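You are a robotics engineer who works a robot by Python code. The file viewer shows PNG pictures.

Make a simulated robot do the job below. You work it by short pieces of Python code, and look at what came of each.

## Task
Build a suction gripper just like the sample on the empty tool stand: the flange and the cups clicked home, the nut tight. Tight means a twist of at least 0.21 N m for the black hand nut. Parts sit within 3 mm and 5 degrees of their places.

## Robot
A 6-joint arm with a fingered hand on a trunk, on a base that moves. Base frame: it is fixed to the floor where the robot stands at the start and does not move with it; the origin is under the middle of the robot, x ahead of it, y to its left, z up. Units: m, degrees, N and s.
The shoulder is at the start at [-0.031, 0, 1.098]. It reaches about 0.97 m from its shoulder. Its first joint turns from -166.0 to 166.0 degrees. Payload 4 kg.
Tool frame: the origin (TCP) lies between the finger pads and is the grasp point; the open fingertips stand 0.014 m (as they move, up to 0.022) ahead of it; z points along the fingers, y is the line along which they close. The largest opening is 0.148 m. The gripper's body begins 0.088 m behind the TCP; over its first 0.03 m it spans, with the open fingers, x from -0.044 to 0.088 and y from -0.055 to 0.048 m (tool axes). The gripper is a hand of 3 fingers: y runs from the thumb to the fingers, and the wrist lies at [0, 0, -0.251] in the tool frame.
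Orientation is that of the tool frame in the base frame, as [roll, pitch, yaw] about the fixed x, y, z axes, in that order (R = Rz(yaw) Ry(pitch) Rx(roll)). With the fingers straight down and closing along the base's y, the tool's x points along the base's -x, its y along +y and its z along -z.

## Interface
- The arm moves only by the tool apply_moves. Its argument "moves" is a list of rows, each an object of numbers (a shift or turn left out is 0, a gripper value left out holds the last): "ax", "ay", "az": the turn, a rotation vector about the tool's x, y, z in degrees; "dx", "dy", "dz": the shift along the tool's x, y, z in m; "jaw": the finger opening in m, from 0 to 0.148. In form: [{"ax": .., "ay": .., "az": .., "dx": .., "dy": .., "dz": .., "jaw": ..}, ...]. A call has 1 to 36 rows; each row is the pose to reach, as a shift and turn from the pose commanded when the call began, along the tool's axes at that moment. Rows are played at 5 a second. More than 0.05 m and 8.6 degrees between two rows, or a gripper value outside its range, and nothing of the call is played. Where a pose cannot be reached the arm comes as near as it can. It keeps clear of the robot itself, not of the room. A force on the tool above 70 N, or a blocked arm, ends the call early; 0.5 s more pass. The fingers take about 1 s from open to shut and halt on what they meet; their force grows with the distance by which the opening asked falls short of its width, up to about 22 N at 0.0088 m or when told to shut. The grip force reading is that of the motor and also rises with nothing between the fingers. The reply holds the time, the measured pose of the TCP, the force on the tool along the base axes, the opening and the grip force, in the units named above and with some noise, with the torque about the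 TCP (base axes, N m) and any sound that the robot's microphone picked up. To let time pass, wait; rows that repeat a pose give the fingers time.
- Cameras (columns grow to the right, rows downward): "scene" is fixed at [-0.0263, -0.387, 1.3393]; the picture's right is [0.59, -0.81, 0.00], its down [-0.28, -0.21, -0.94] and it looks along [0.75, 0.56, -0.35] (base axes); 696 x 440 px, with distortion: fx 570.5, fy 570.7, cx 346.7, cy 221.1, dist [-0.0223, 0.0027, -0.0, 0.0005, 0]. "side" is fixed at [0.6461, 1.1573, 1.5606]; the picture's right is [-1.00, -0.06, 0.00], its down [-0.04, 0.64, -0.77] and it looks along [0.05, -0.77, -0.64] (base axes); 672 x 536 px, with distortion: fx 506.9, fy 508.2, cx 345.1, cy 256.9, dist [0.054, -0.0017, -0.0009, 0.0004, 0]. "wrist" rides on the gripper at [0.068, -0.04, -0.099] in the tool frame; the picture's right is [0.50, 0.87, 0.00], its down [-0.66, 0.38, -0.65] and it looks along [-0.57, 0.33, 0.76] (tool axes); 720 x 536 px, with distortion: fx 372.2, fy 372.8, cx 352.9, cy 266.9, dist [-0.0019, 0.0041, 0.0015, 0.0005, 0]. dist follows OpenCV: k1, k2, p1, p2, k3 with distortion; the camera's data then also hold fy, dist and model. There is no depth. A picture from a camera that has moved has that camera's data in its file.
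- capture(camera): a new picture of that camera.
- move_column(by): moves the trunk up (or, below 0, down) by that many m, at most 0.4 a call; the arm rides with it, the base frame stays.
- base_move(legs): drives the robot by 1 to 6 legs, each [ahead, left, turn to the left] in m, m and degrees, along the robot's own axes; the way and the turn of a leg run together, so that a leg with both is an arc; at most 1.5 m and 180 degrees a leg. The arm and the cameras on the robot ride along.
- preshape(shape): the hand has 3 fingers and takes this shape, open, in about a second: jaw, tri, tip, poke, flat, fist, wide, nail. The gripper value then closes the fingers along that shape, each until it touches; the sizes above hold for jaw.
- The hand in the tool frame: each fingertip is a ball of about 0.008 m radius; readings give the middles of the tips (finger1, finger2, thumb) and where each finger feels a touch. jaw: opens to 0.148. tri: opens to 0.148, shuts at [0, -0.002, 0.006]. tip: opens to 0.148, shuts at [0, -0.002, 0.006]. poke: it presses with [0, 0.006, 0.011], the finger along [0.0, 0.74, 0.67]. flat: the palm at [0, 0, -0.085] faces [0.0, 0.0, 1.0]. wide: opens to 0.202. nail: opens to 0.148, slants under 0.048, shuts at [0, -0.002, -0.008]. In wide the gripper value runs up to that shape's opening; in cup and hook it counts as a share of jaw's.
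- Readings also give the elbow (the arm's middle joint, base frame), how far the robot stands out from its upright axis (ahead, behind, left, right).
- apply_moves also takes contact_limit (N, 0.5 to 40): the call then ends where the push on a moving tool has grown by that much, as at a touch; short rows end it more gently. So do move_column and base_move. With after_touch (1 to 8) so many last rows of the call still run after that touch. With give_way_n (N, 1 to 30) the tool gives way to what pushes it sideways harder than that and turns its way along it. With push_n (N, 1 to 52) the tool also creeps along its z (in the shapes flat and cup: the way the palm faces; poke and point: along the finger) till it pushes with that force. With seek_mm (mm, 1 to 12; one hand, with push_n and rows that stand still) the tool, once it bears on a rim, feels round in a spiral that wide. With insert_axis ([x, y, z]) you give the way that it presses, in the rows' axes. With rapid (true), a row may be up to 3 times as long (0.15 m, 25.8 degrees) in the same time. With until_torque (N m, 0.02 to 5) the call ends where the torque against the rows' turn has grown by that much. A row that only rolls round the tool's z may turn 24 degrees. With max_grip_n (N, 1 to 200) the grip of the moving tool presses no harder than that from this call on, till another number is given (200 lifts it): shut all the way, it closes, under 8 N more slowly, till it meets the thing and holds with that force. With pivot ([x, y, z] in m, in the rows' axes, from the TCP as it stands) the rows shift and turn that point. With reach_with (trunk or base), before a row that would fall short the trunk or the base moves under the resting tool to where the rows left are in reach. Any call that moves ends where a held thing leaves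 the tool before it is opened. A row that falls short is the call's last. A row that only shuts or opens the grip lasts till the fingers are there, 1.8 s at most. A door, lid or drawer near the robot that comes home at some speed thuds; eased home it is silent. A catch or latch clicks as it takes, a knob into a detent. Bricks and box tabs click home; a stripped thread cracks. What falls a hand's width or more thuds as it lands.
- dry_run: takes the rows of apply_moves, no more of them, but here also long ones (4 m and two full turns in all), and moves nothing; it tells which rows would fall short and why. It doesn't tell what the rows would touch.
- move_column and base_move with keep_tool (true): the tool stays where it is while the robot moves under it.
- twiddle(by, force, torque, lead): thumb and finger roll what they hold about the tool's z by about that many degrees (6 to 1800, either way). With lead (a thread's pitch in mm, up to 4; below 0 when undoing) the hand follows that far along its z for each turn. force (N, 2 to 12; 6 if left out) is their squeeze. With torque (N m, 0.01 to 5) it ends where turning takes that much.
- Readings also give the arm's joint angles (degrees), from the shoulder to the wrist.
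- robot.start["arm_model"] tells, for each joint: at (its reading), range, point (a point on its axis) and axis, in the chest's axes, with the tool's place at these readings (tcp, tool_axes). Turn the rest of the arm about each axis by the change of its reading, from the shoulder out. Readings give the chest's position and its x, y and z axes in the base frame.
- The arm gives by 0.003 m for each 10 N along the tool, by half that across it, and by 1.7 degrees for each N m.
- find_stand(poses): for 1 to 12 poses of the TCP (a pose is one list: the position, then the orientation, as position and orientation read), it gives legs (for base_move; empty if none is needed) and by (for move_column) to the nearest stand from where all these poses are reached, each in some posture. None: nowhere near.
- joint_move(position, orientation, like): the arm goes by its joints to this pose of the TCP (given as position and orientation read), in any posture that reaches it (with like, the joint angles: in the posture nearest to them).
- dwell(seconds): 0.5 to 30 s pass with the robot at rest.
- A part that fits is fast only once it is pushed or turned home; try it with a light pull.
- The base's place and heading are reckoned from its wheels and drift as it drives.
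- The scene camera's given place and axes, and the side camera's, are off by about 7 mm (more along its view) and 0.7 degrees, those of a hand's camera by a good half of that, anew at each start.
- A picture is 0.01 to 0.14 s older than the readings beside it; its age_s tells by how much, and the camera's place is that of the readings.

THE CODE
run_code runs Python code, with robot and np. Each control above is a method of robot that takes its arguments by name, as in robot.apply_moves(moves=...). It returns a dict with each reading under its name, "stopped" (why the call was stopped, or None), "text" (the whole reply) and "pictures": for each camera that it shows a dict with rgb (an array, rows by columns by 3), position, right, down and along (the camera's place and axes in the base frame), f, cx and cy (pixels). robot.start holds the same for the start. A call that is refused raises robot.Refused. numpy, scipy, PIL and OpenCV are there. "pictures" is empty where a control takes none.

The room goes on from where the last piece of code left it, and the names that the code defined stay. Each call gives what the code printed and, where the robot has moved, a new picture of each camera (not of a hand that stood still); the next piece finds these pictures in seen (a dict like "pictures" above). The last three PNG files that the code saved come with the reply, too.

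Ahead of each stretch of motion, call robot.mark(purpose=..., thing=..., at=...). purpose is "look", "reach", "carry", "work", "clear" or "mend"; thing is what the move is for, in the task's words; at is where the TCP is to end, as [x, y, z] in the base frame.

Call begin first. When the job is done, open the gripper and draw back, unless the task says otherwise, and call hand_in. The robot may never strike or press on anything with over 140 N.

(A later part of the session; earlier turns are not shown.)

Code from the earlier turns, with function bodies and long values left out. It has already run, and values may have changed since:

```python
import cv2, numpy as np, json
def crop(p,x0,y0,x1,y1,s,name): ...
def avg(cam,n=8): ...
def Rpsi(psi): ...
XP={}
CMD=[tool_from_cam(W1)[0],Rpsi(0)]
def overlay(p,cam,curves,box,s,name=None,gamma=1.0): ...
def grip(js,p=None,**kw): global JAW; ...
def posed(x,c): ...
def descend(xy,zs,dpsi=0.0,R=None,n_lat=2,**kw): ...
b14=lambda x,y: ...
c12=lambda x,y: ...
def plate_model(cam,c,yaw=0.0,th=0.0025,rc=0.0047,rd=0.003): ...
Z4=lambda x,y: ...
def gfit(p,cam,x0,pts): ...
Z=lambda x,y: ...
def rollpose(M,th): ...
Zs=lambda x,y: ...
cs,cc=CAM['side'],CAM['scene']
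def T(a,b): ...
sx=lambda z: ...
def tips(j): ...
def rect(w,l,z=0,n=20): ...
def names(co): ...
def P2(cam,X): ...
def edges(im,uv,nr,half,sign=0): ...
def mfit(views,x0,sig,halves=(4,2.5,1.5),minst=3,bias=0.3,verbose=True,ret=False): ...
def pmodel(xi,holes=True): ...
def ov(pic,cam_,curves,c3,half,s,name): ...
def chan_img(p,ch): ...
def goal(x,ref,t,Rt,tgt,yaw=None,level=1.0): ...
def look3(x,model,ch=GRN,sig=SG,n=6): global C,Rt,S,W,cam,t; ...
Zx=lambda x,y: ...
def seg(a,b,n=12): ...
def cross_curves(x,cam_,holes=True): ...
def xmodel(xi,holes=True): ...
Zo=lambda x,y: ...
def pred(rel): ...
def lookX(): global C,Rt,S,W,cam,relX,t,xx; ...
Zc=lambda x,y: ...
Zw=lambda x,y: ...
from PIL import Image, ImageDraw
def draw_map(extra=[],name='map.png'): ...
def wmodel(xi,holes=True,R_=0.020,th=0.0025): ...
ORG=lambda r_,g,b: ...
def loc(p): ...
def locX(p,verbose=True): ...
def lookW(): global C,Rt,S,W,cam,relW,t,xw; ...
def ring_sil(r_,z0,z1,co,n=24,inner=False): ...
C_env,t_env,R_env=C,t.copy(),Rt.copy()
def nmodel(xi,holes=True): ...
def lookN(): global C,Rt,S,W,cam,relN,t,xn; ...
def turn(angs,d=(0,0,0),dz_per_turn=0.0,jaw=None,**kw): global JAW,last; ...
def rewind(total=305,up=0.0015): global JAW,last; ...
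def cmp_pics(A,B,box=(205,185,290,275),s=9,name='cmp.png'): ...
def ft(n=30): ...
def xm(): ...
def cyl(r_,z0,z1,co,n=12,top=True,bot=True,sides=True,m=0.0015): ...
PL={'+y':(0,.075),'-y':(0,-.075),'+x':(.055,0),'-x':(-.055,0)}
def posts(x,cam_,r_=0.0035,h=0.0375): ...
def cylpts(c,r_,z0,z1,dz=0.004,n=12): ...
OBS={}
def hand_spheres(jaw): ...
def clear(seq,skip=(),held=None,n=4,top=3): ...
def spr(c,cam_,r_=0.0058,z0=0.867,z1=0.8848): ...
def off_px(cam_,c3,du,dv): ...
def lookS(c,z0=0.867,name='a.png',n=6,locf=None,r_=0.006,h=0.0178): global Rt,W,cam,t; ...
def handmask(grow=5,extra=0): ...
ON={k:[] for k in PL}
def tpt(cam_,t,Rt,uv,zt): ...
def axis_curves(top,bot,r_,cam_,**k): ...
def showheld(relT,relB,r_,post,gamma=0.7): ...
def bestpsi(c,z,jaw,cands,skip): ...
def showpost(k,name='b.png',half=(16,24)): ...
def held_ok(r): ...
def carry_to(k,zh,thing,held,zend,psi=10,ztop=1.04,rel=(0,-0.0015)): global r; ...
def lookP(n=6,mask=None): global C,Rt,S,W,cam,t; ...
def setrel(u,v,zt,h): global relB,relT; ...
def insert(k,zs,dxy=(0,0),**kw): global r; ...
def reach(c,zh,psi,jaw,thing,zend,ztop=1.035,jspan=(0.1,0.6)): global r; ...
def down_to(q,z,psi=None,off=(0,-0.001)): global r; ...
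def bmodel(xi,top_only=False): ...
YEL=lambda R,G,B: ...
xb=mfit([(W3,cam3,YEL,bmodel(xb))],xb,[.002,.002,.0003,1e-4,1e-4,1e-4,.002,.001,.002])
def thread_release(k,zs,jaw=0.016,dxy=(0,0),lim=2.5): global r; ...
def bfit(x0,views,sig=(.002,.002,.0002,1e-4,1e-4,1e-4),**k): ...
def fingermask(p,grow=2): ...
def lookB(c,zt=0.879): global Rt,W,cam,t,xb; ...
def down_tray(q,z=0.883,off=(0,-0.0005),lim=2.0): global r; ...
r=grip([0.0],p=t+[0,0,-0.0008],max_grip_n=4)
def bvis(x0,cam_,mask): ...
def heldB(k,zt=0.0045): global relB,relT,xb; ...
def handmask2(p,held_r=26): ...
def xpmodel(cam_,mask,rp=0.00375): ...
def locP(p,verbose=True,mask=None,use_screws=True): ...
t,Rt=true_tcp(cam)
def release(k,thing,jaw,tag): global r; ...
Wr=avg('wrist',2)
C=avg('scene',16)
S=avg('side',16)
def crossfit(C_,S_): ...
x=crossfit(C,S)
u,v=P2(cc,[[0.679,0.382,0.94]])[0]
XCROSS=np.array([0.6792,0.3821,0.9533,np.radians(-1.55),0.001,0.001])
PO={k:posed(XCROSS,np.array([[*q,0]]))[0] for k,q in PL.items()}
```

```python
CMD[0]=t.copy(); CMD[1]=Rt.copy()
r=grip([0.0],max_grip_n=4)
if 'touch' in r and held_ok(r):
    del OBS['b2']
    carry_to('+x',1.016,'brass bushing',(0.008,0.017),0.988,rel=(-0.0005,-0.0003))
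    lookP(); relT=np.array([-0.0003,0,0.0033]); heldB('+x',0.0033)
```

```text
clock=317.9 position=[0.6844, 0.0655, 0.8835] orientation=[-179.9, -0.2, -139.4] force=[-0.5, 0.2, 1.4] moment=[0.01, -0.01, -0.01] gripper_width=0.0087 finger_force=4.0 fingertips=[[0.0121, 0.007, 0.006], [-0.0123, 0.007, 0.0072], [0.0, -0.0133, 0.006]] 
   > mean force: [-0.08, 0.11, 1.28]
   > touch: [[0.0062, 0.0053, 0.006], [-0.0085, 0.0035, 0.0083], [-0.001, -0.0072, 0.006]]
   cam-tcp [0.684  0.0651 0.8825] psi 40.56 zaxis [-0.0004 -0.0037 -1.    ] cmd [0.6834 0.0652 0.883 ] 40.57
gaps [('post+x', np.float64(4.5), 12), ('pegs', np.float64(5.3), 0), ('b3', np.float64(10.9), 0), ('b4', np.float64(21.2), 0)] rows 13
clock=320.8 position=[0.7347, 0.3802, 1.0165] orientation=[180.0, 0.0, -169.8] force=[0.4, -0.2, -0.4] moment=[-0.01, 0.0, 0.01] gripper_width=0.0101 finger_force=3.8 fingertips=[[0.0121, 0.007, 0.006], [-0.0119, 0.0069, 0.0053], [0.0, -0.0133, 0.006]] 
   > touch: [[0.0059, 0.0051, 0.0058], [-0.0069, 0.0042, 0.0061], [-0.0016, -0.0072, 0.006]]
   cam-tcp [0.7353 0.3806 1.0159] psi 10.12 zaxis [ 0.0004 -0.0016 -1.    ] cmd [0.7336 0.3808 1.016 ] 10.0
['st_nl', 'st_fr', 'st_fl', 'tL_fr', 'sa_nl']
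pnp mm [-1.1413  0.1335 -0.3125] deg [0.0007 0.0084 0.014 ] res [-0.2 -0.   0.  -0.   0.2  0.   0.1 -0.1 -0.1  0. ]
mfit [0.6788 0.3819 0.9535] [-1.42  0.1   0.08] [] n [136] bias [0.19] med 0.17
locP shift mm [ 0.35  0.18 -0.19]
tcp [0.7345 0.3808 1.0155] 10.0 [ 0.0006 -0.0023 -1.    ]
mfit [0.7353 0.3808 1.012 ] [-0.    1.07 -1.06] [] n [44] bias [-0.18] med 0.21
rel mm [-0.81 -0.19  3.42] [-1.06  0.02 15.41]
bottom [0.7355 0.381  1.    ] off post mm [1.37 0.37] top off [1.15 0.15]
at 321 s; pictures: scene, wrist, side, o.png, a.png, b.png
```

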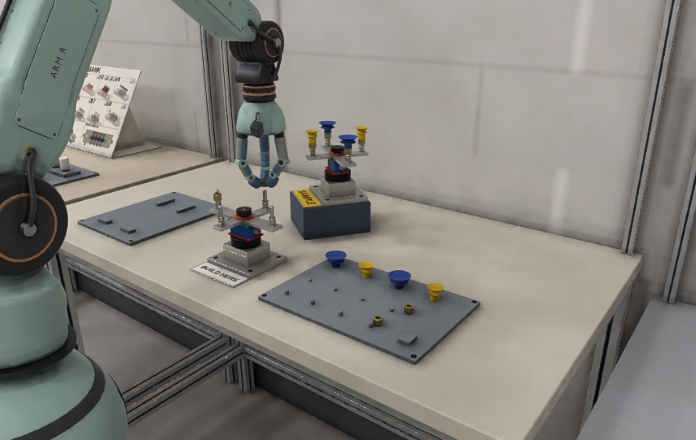

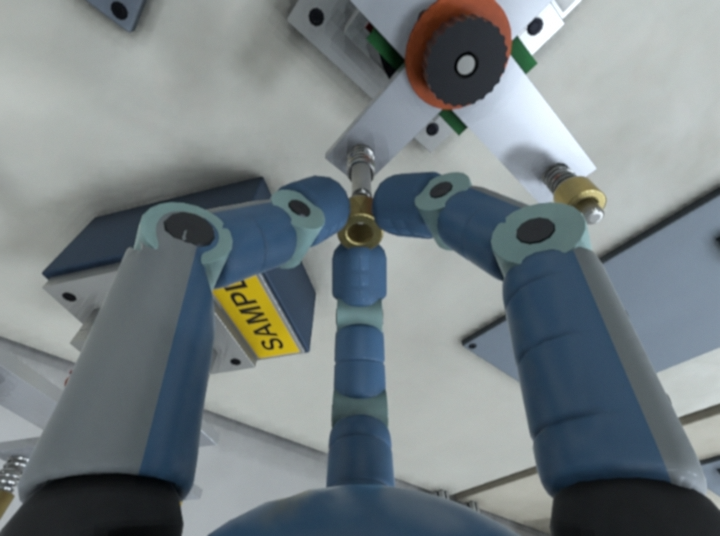

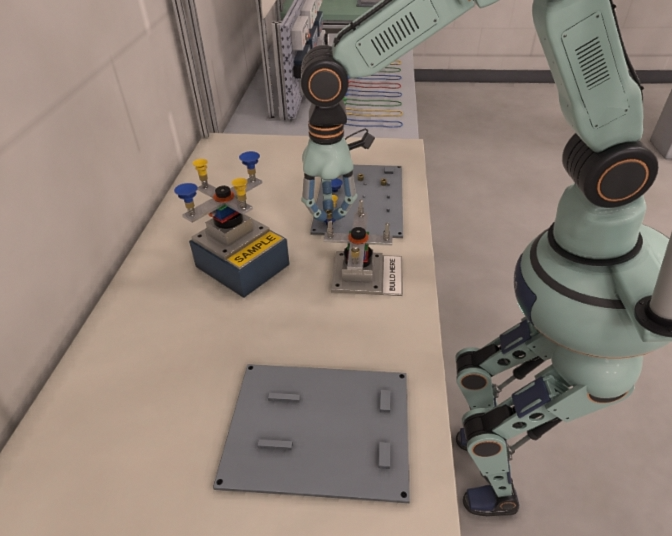

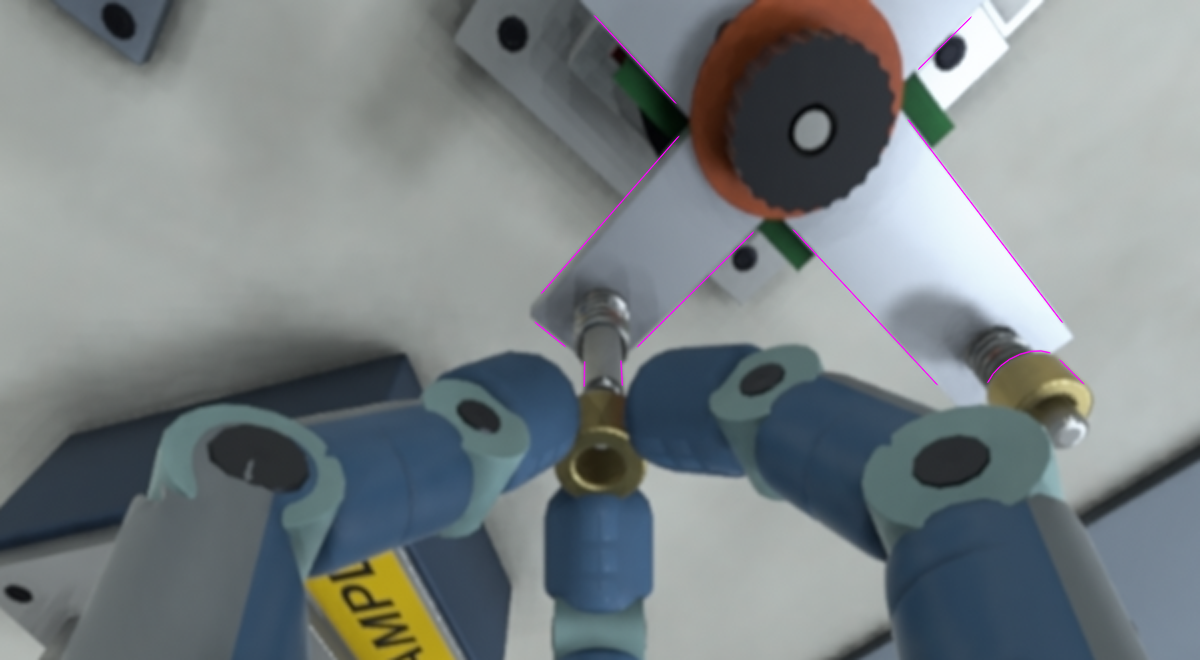

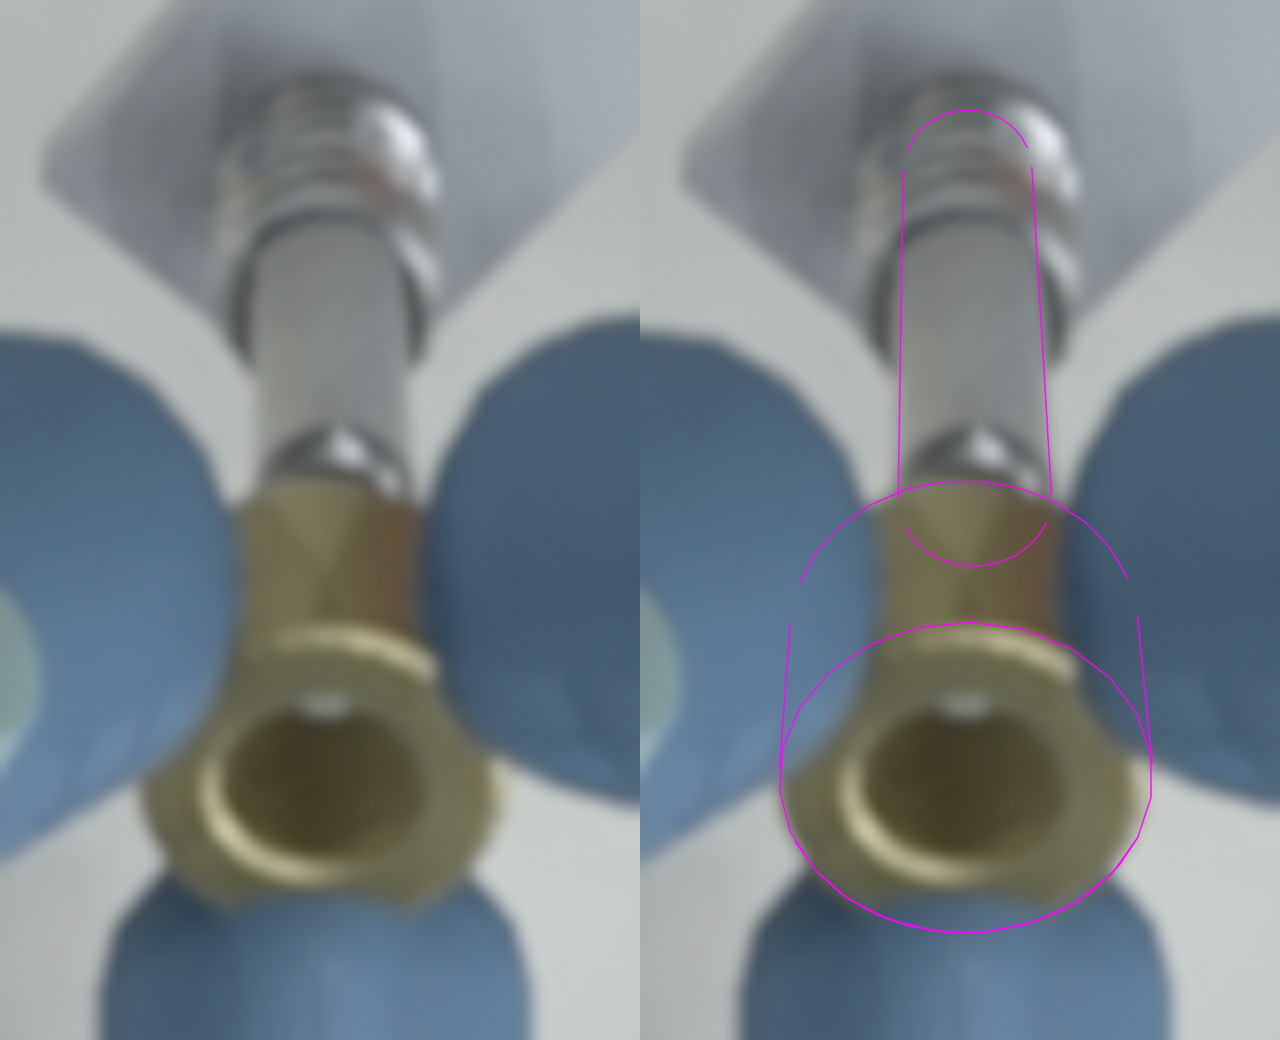

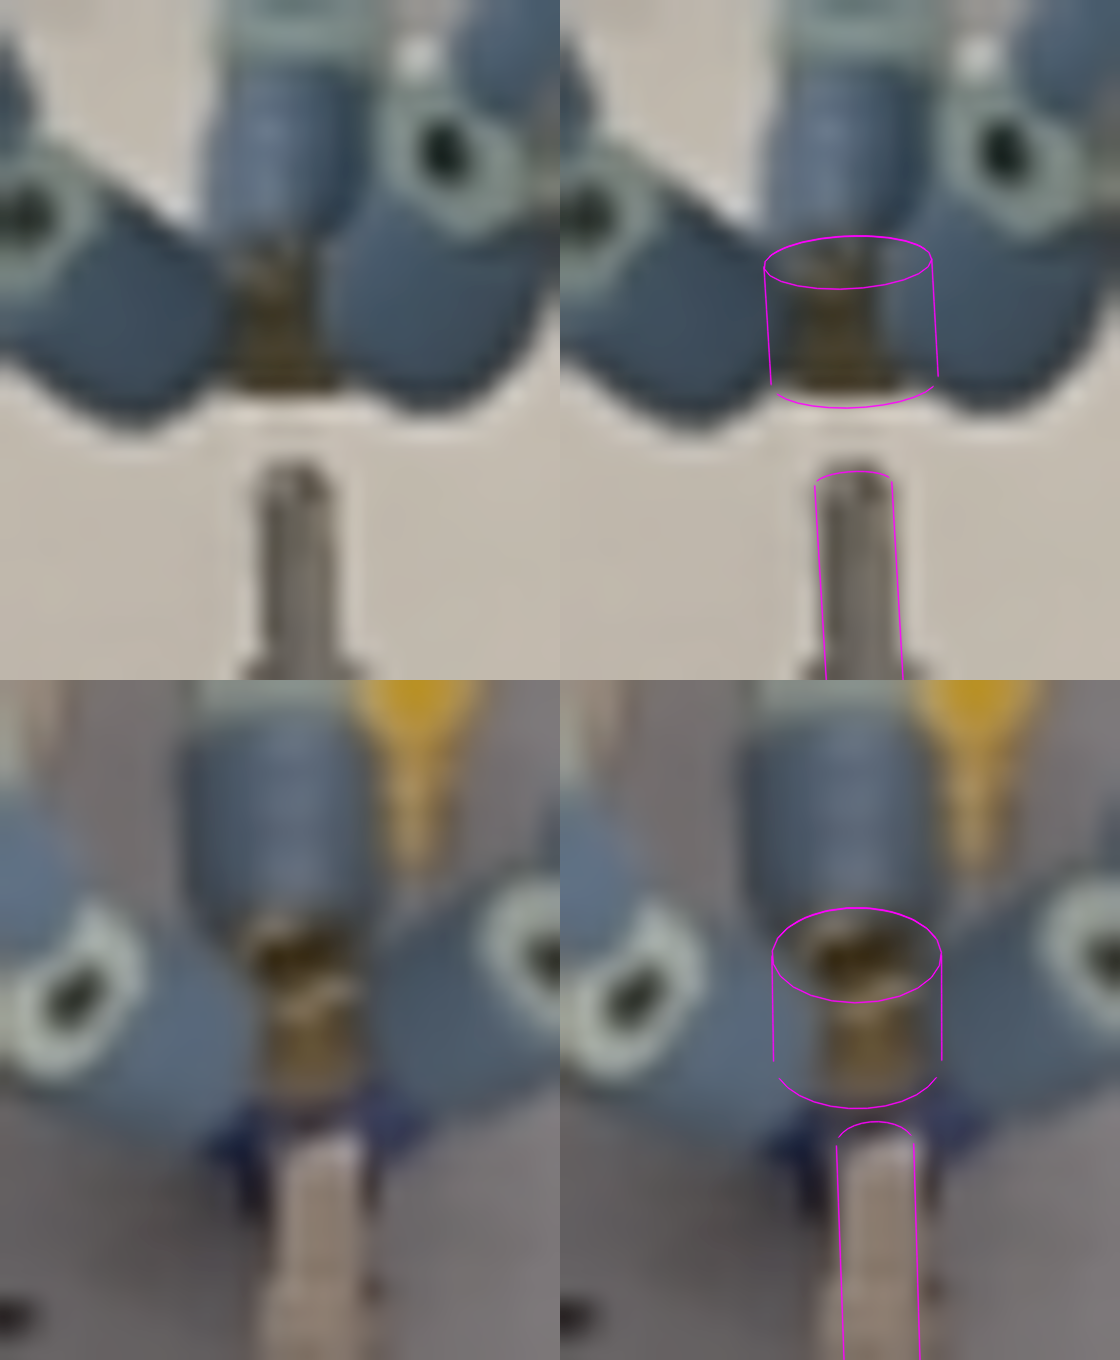

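```python
insert('+x',[1.0125,1.010,1.008,1.0065,1.005,1.0035,1.001,0.997,0.993,0.9895,0.9878],dxy=(0.0003,0.0002),contact_limit=3)
lookP(); heldB('+x',0.0033)
```

```text
shift mm [-1.06 -0.21]
clock=323.2 position=[0.734, 0.3796, 1.0017] orientation=[-180.0, 0.0, -170.3] force=[-0.5, 0.1, 2.7] moment=[0.05, -0.04, 0.02] gripper_width=0.0083 finger_force=4.4 fingertips=[[0.0069, 0.004, 0.0045], [-0.0072, 0.0037, 0.0038], [-0.0004, -0.0082, 0.0039]] 
   > stopped in row 9: the force on the tool changed by as much as was asked; the commanded pose now lies on the row's line, as far along as the tool got
   STOPPED stopped in row 9: the force on the tool changed by as much as was asked; the commanded pose now lies on the row's line, as far along as the tool got
   cam-tcp [0.7329 0.3802 1.0006] psi 9.64 zaxis [-0.0005 -0.0017 -1.    ] cmd [0.7334 0.3806 1.0011] 10.0
['st_fr', 'st_fl', 'tR_fl', 'tL_fr', 'sa_nl']
pnp mm [-0.5784  0.075   0.8623] deg [ 0.0083 -0.0159  0.0202] res [ 0.5  0.2 -0.5 -0.9 -0.1 -0.   0.2  0.2  0.1  0.1]
mfit [0.679  0.3817 0.9535] [-1.4   0.08  0.08] [] n [108] bias [0.26] med 0.09
locP shift mm [ 0.16  0.39 -0.2 ]
tcp [0.7325 0.3805 1.0013] 9.5 [ 0.0001 -0.0019 -1.    ]
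Traceback (most recent call last):
  File "code204", line 2, in <module>
    lookP(); heldB('+x',0.0033)
             ~~~~~^^^^^^^^^^^^^
  File "code196", line 15, in heldB
    xb=bfit(x1,[(W,cam,fm)],sig=(.002,.002,.0003,1e-4,.02,.02),halves=(2.5,1.5))
  File "code193", line 4, in bfit
    return mfit([(p_,c_,YEL,bvis(x0,c_,m_)) for p_,c_,m_ in views],x0,list(sig),**k)
  File "code105", line 31, in mfit
    U=np.vstack(U);N=np.vstack(N)
ValueError: need at least one array to concatenate
at 324 s; pictures: scene, wrist, side, o.png
```

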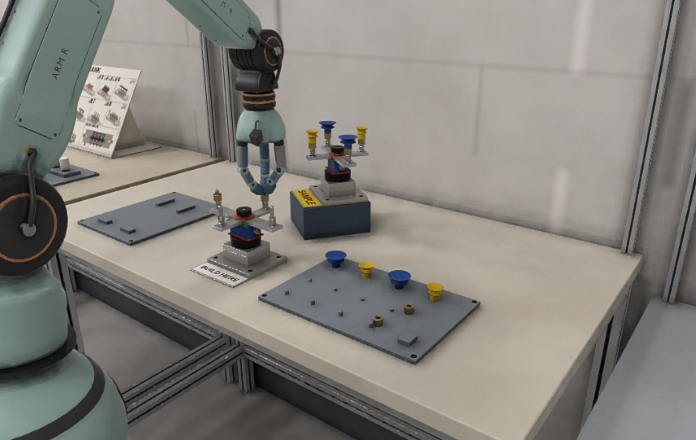

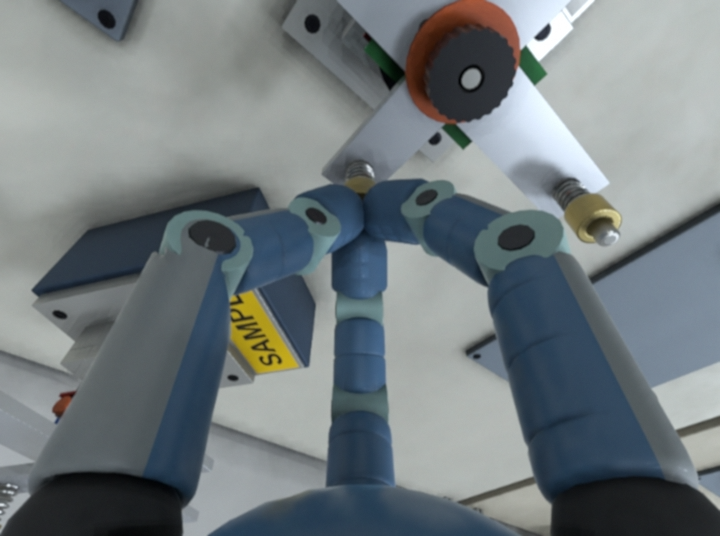

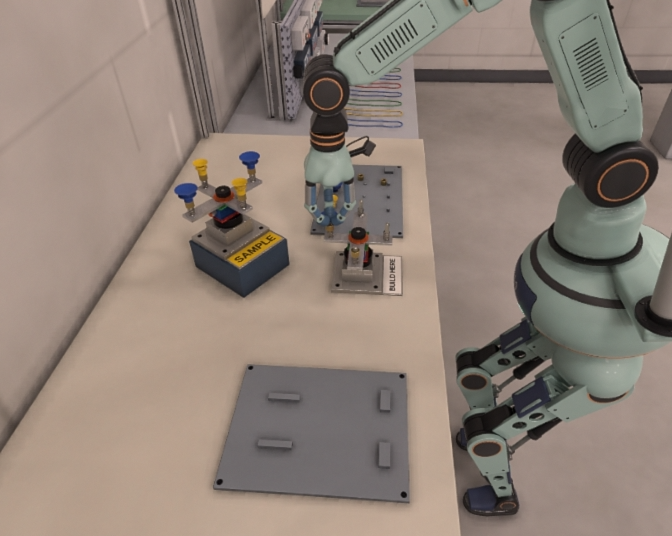

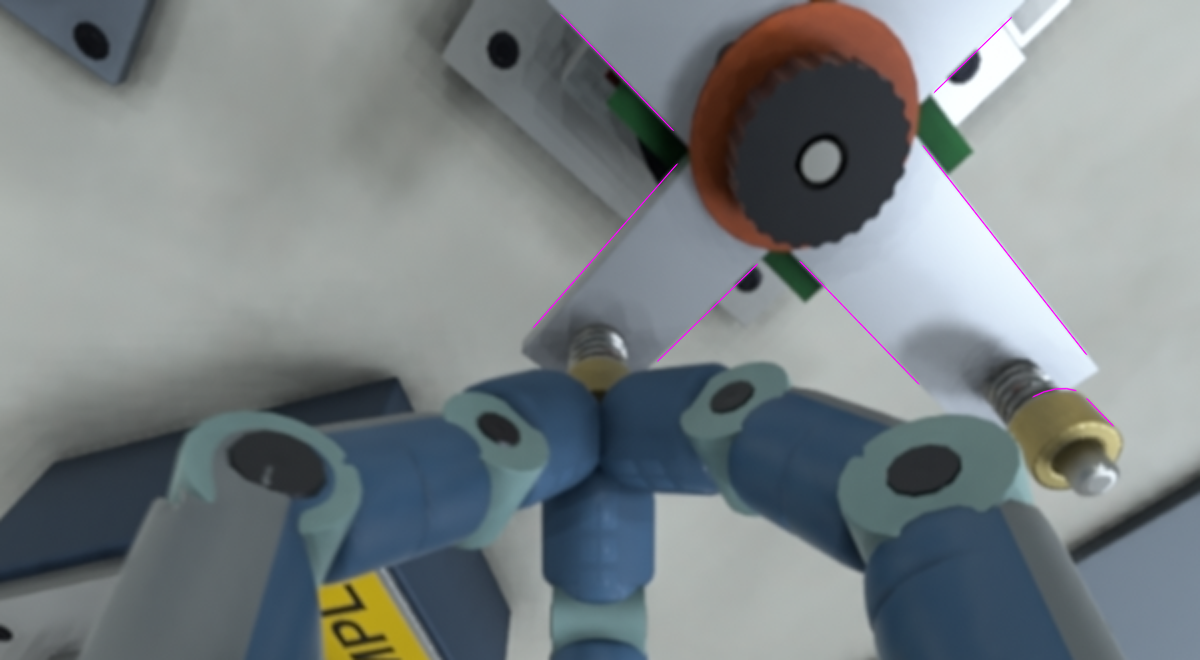

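```python
ON['+x'].append('bush'); OBS['post+x']=np.vstack([OBS['post+x'],cylpts(PO['+x'],.008,.971,.983)])
CMD[0]=t.copy(); CMD[1]=Rt.copy(); JAW=0.0
reach(XP['b3'],0.904,15,0.019,'brass bushing',0.8835,ztop=1.04,jspan=(0.03,0.3))
lookB(XP['b3']); C=avg('scene',10); S=avg('side',10); showpost('+x')
```

```text
gaps [('post+x', np.float64(1.8), 0), ('b3', np.float64(12.9), 13), ('pegs', np.float64(21.8), 13), ('b4', np.float64(26.9), 13), ('cB2', np.float64(30.2), 13)] rows 14
clock=327.6 position=[0.694, 0.0265, 0.8997] orientation=[179.5, 0.0, -164.8] force=[0.6, -0.5, -0.4] moment=[-0.03, -0.01, 0.01] gripper_width=0.0182 finger_force=0.0 fingertips=[[0.0148, 0.008, 0.0057], [-0.0148, 0.0092, 0.0057], [-0.0001, -0.0176, 0.0057]] 
   cam-tcp [0.6926 0.0264 0.9001] psi 15.05 zaxis [-0.001  0.007 -1.   ] cmd [0.6878 0.0252 0.904 ] 15.0
['tR_fr']
pnp mm [-0.3009  0.1662 -0.3466] deg [0.0017 0.0053 0.0011] res [ 0. -0.]
mfit [0.6885 0.0243 0.8789] [-0.  0. -0.] [] n [97] bias [-0.26] med 0.18
tcp [0.6923 0.0266 0.8998] 15.0 [-0.0011  0.007  -1.    ] part in tool mm [ 4.25 -1.34 20.86]
at 328 s; pictures: scene, wrist, side, a.png, b.png
```

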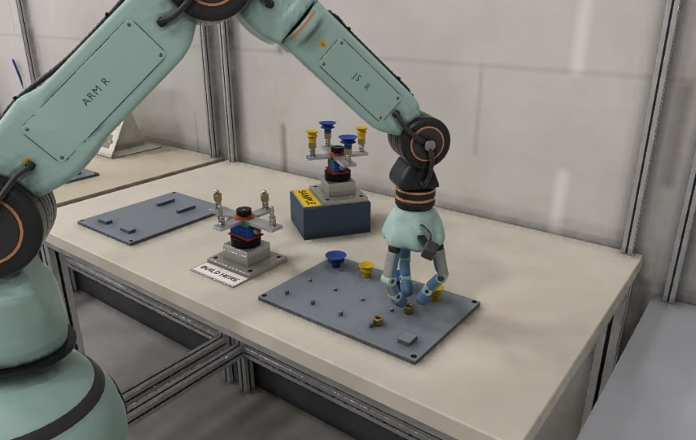

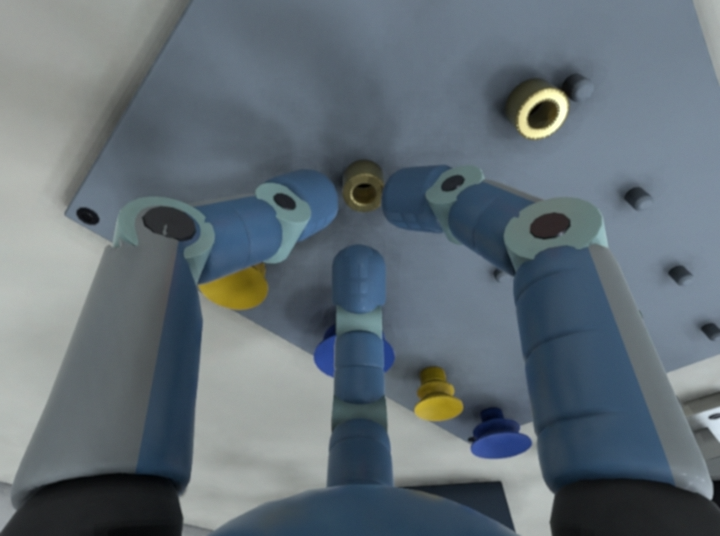

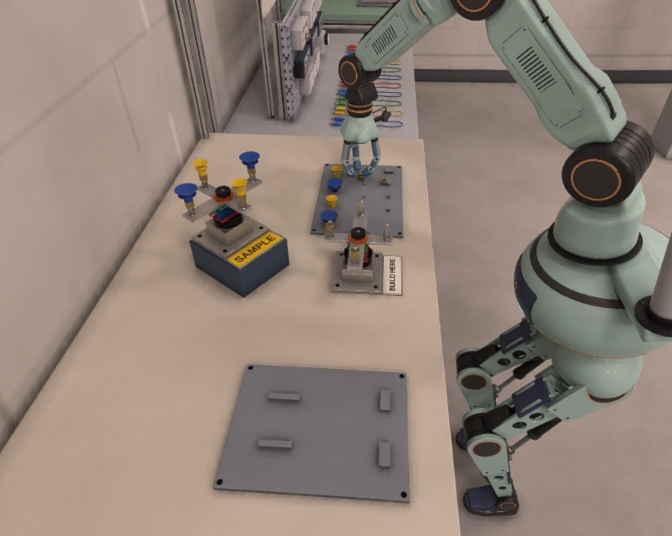

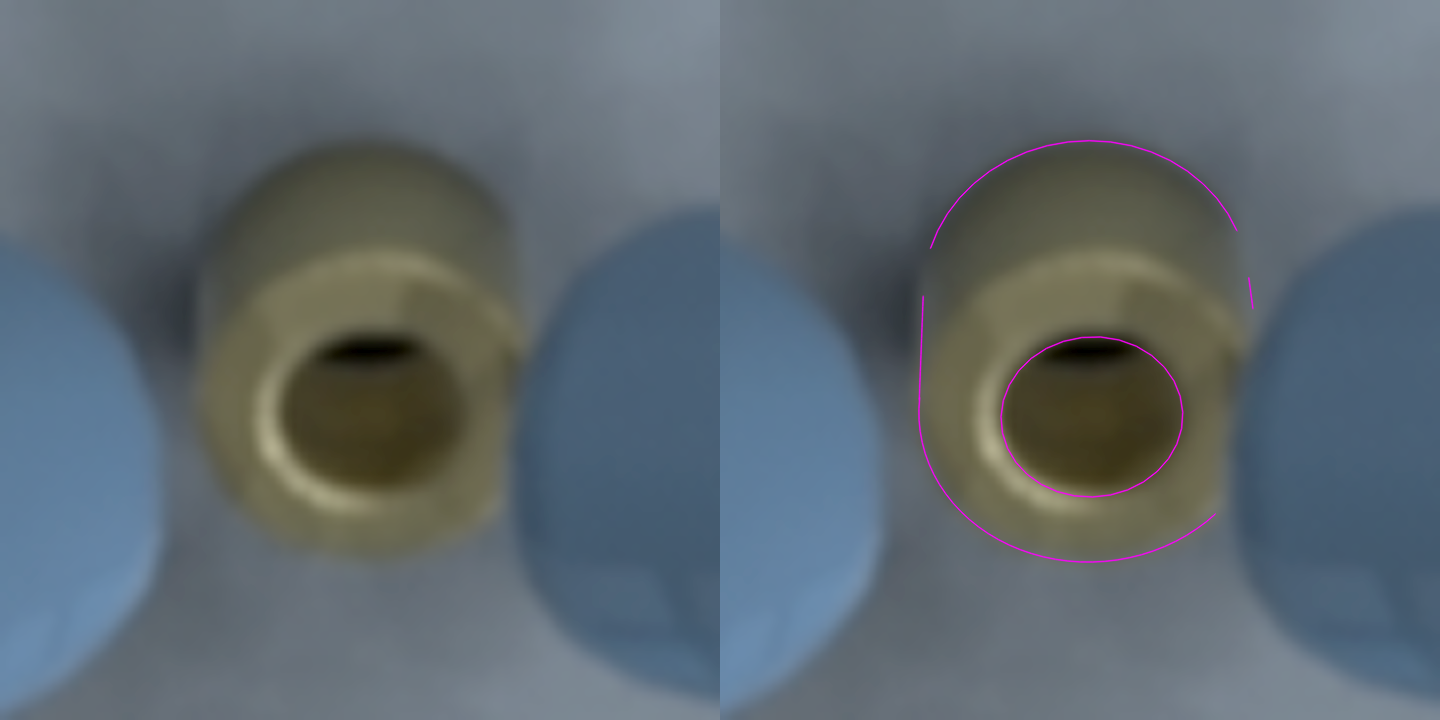

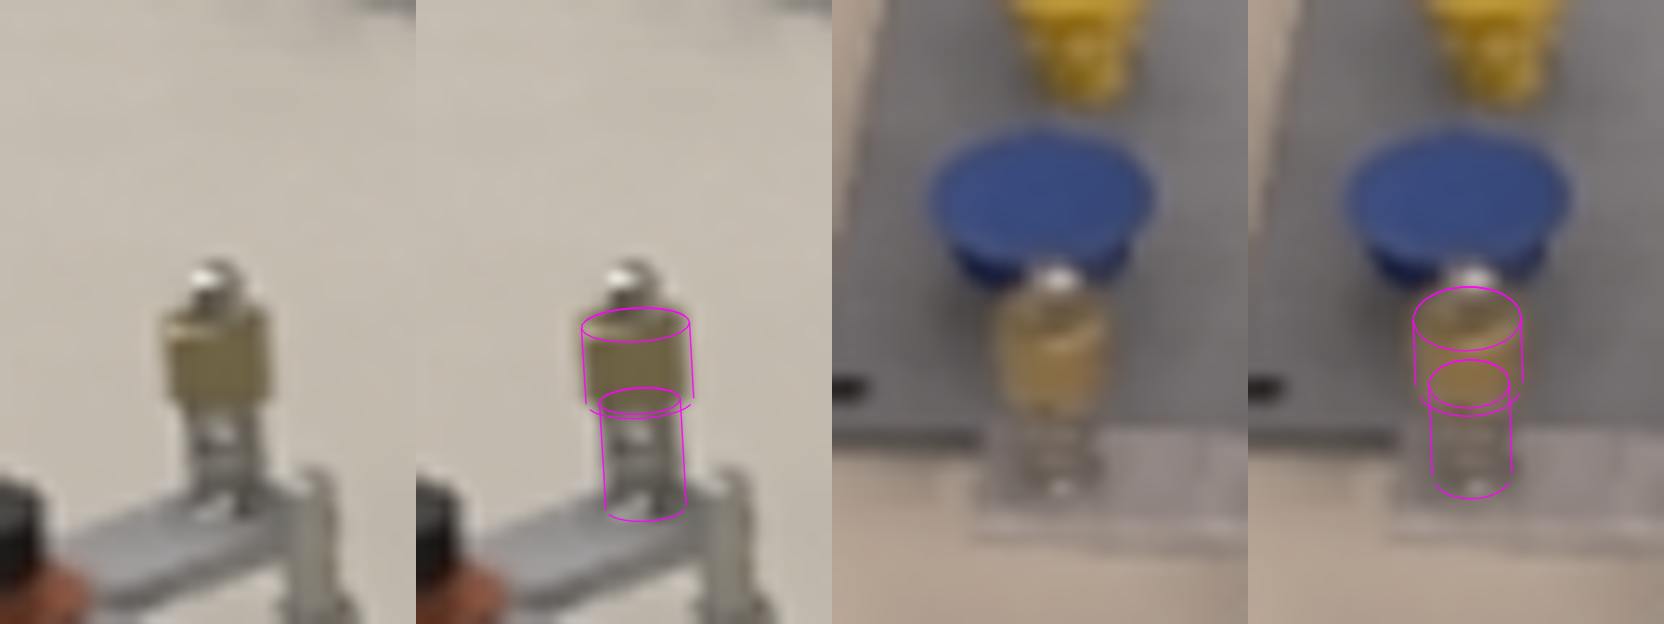

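```python
CMD[0]=t.copy(); CMD[1]=Rt.copy(); R_=Rpsi(15)
xy=xb[:2]-(R_@np.array([0,-0.0005,0]))[:2]; xy=t[:2]+(xy-t[:2])*0.85
r=descend(xy,[0.897,0.893,0.8885,0.8855,0.884,0.8832],R=R_,n_lat=2,contact_limit=2.0)
lookB(xb)
```

```text
clock=329.1 position=[0.6895, 0.0242, 0.8849] orientation=[180.0, 0.3, -165.0] force=[-0.1, 0.5, -0.9] moment=[-0.01, -0.03, -0.01] gripper_width=0.0182 finger_force=0.1 fingertips=[[0.0148, 0.008, 0.0057], [-0.0148, 0.0092, 0.0057], [-0.0001, -0.0176, 0.0057]] 
   cam-tcp [0.6884 0.0231 0.8837] psi 14.97 zaxis [ 0.0037  0.0005 -1.    ] cmd [0.689  0.0251 0.8832] 15.0
['tR_fr']
pnp mm [0.4192 1.0289 0.4128] deg [ 0.0049 -0.0063  0.0069] res [0.  0.1]
mfit [0.6893 0.0243 0.879 ] [ 0.  0. -0.] [] n [75] bias [0.09] med 0.18
tcp [0.6888 0.0241 0.8842] 15.0 [ 0.0038  0.0006 -1.    ] part in tool mm [-0.48  0.02  5.14]
at 329 s; pictures: scene, wrist, side, a.png
```

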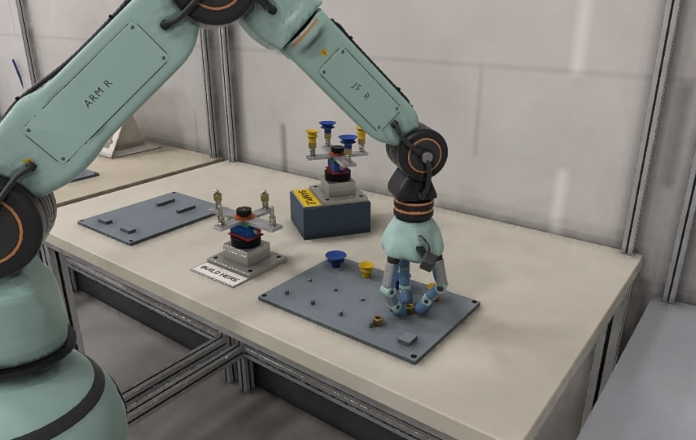

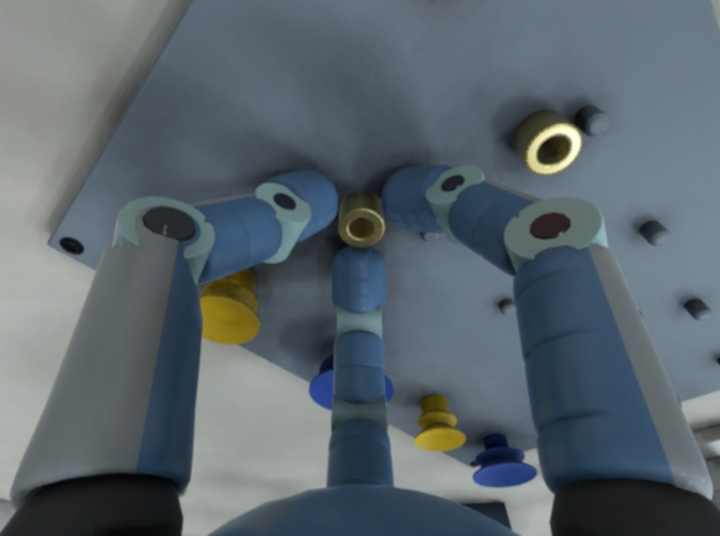

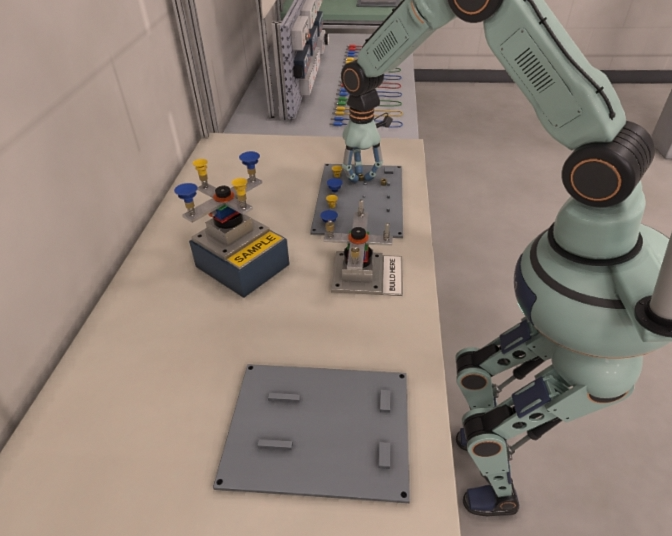

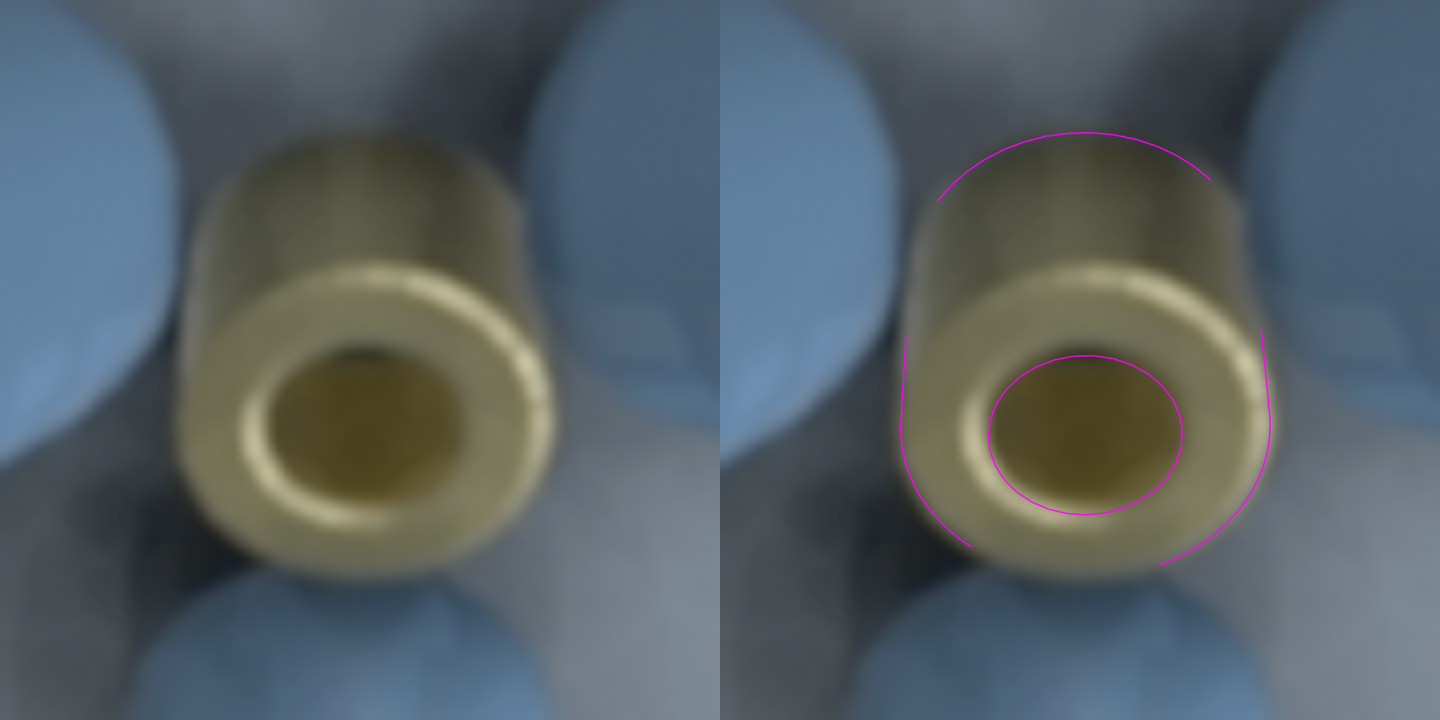

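```python
CMD[0]=t.copy(); CMD[1]=Rt.copy()
r=grip([0.0],p=t+[0,0,-0.0012],max_grip_n=4)
if 'touch' in r and held_ok(r):
    del OBS['b3']
    carry_to('-x',1.016,'brass bushing',(0.008,0.017),1.002,rel=(-0.0005,-0.0003))
    lookP(); relT=np.array([-0.0003,0,0.0033]); heldB('-x',0.0033)
```

```text
clock=329.9 position=[0.6874, 0.0237, 0.883] orientation=[180.0, 0.3, -165.0] force=[-0.4, 0.1, -0.1] moment=[0.0, 0.0, -0.01] gripper_width=0.0123 finger_force=4.0 fingertips=[[0.0123, 0.0071, 0.0049], [-0.0116, 0.0064, 0.0058], [0.0, -0.0135, 0.0064]] 
   > touch: [[0.0071, 0.0039, 0.0063], [-0.0073, 0.0024, 0.0059], [-0.0006, -0.0063, 0.0052]]
   cam-tcp [0.6875 0.0216 0.8819] psi 14.98 zaxis [ 0.003  -0.0002 -1.    ] cmd [0.6888 0.0241 0.883 ] 14.98
gaps [('post-x', np.float64(4.5), 13), ('pegs', np.float64(10.2), 0), ('b4', np.float64(24.6), 0), ('cB2', np.float64(28.6), 0)] rows 14
clock=333.2 position=[0.622, 0.3822, 1.0173] orientation=[-179.8, -0.2, -169.7] force=[-0.3, 0.4, 0.5] moment=[0.03, -0.01, 0.01] gripper_width=0.0119 finger_force=3.7 fingertips=[[0.0123, 0.0071, 0.0049], [-0.0121, 0.0059, 0.006], [-0.0005, -0.013, 0.0054]] 
   > touch: [[0.0059, 0.0036, 0.0061], [-0.0081, 0.0029, 0.0064], [-0.0012, -0.0069, 0.0055]]
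   cam-tcp [0.622  0.3804 1.0143] psi 10.27 zaxis [-0.0024 -0.0052 -1.    ] cmd [0.6237 0.3838 1.016 ] 10.0
['st_nl', 'st_nr', 'tR_fl', 'tL_fr']
pnp mm [-0.878   2.6703  2.033 ] deg [ 0.007  -0.0074  0.0278] res [-0.1 -0.1  0.3  0.1 -0.2  0.1  0.4  0. ]
mfit [0.679  0.3817 0.9529] [-1.72  0.14  0.1 ] [] n [138] bias [-0.09] med 0.19
locP shift mm [0.18 0.44 0.45]
tcp [0.6213 0.3834 1.0167] 10.5 [-0.0014 -0.0064 -1.    ]
mfit [0.6224 0.3831 1.0133] [ 0.    0.28 -1.01] [] n [45] bias [0.02] med 0.14
rel mm [-1.07 -0.58  3.41] [-1.32 -0.48 15.41]
bottom [0.6226 0.3831 1.0013] off post mm [-1.59 -0.47] top off [-1.8  -0.53]
at 333 s; pictures: scene, wrist, side, o.png, a.png, b.png
```

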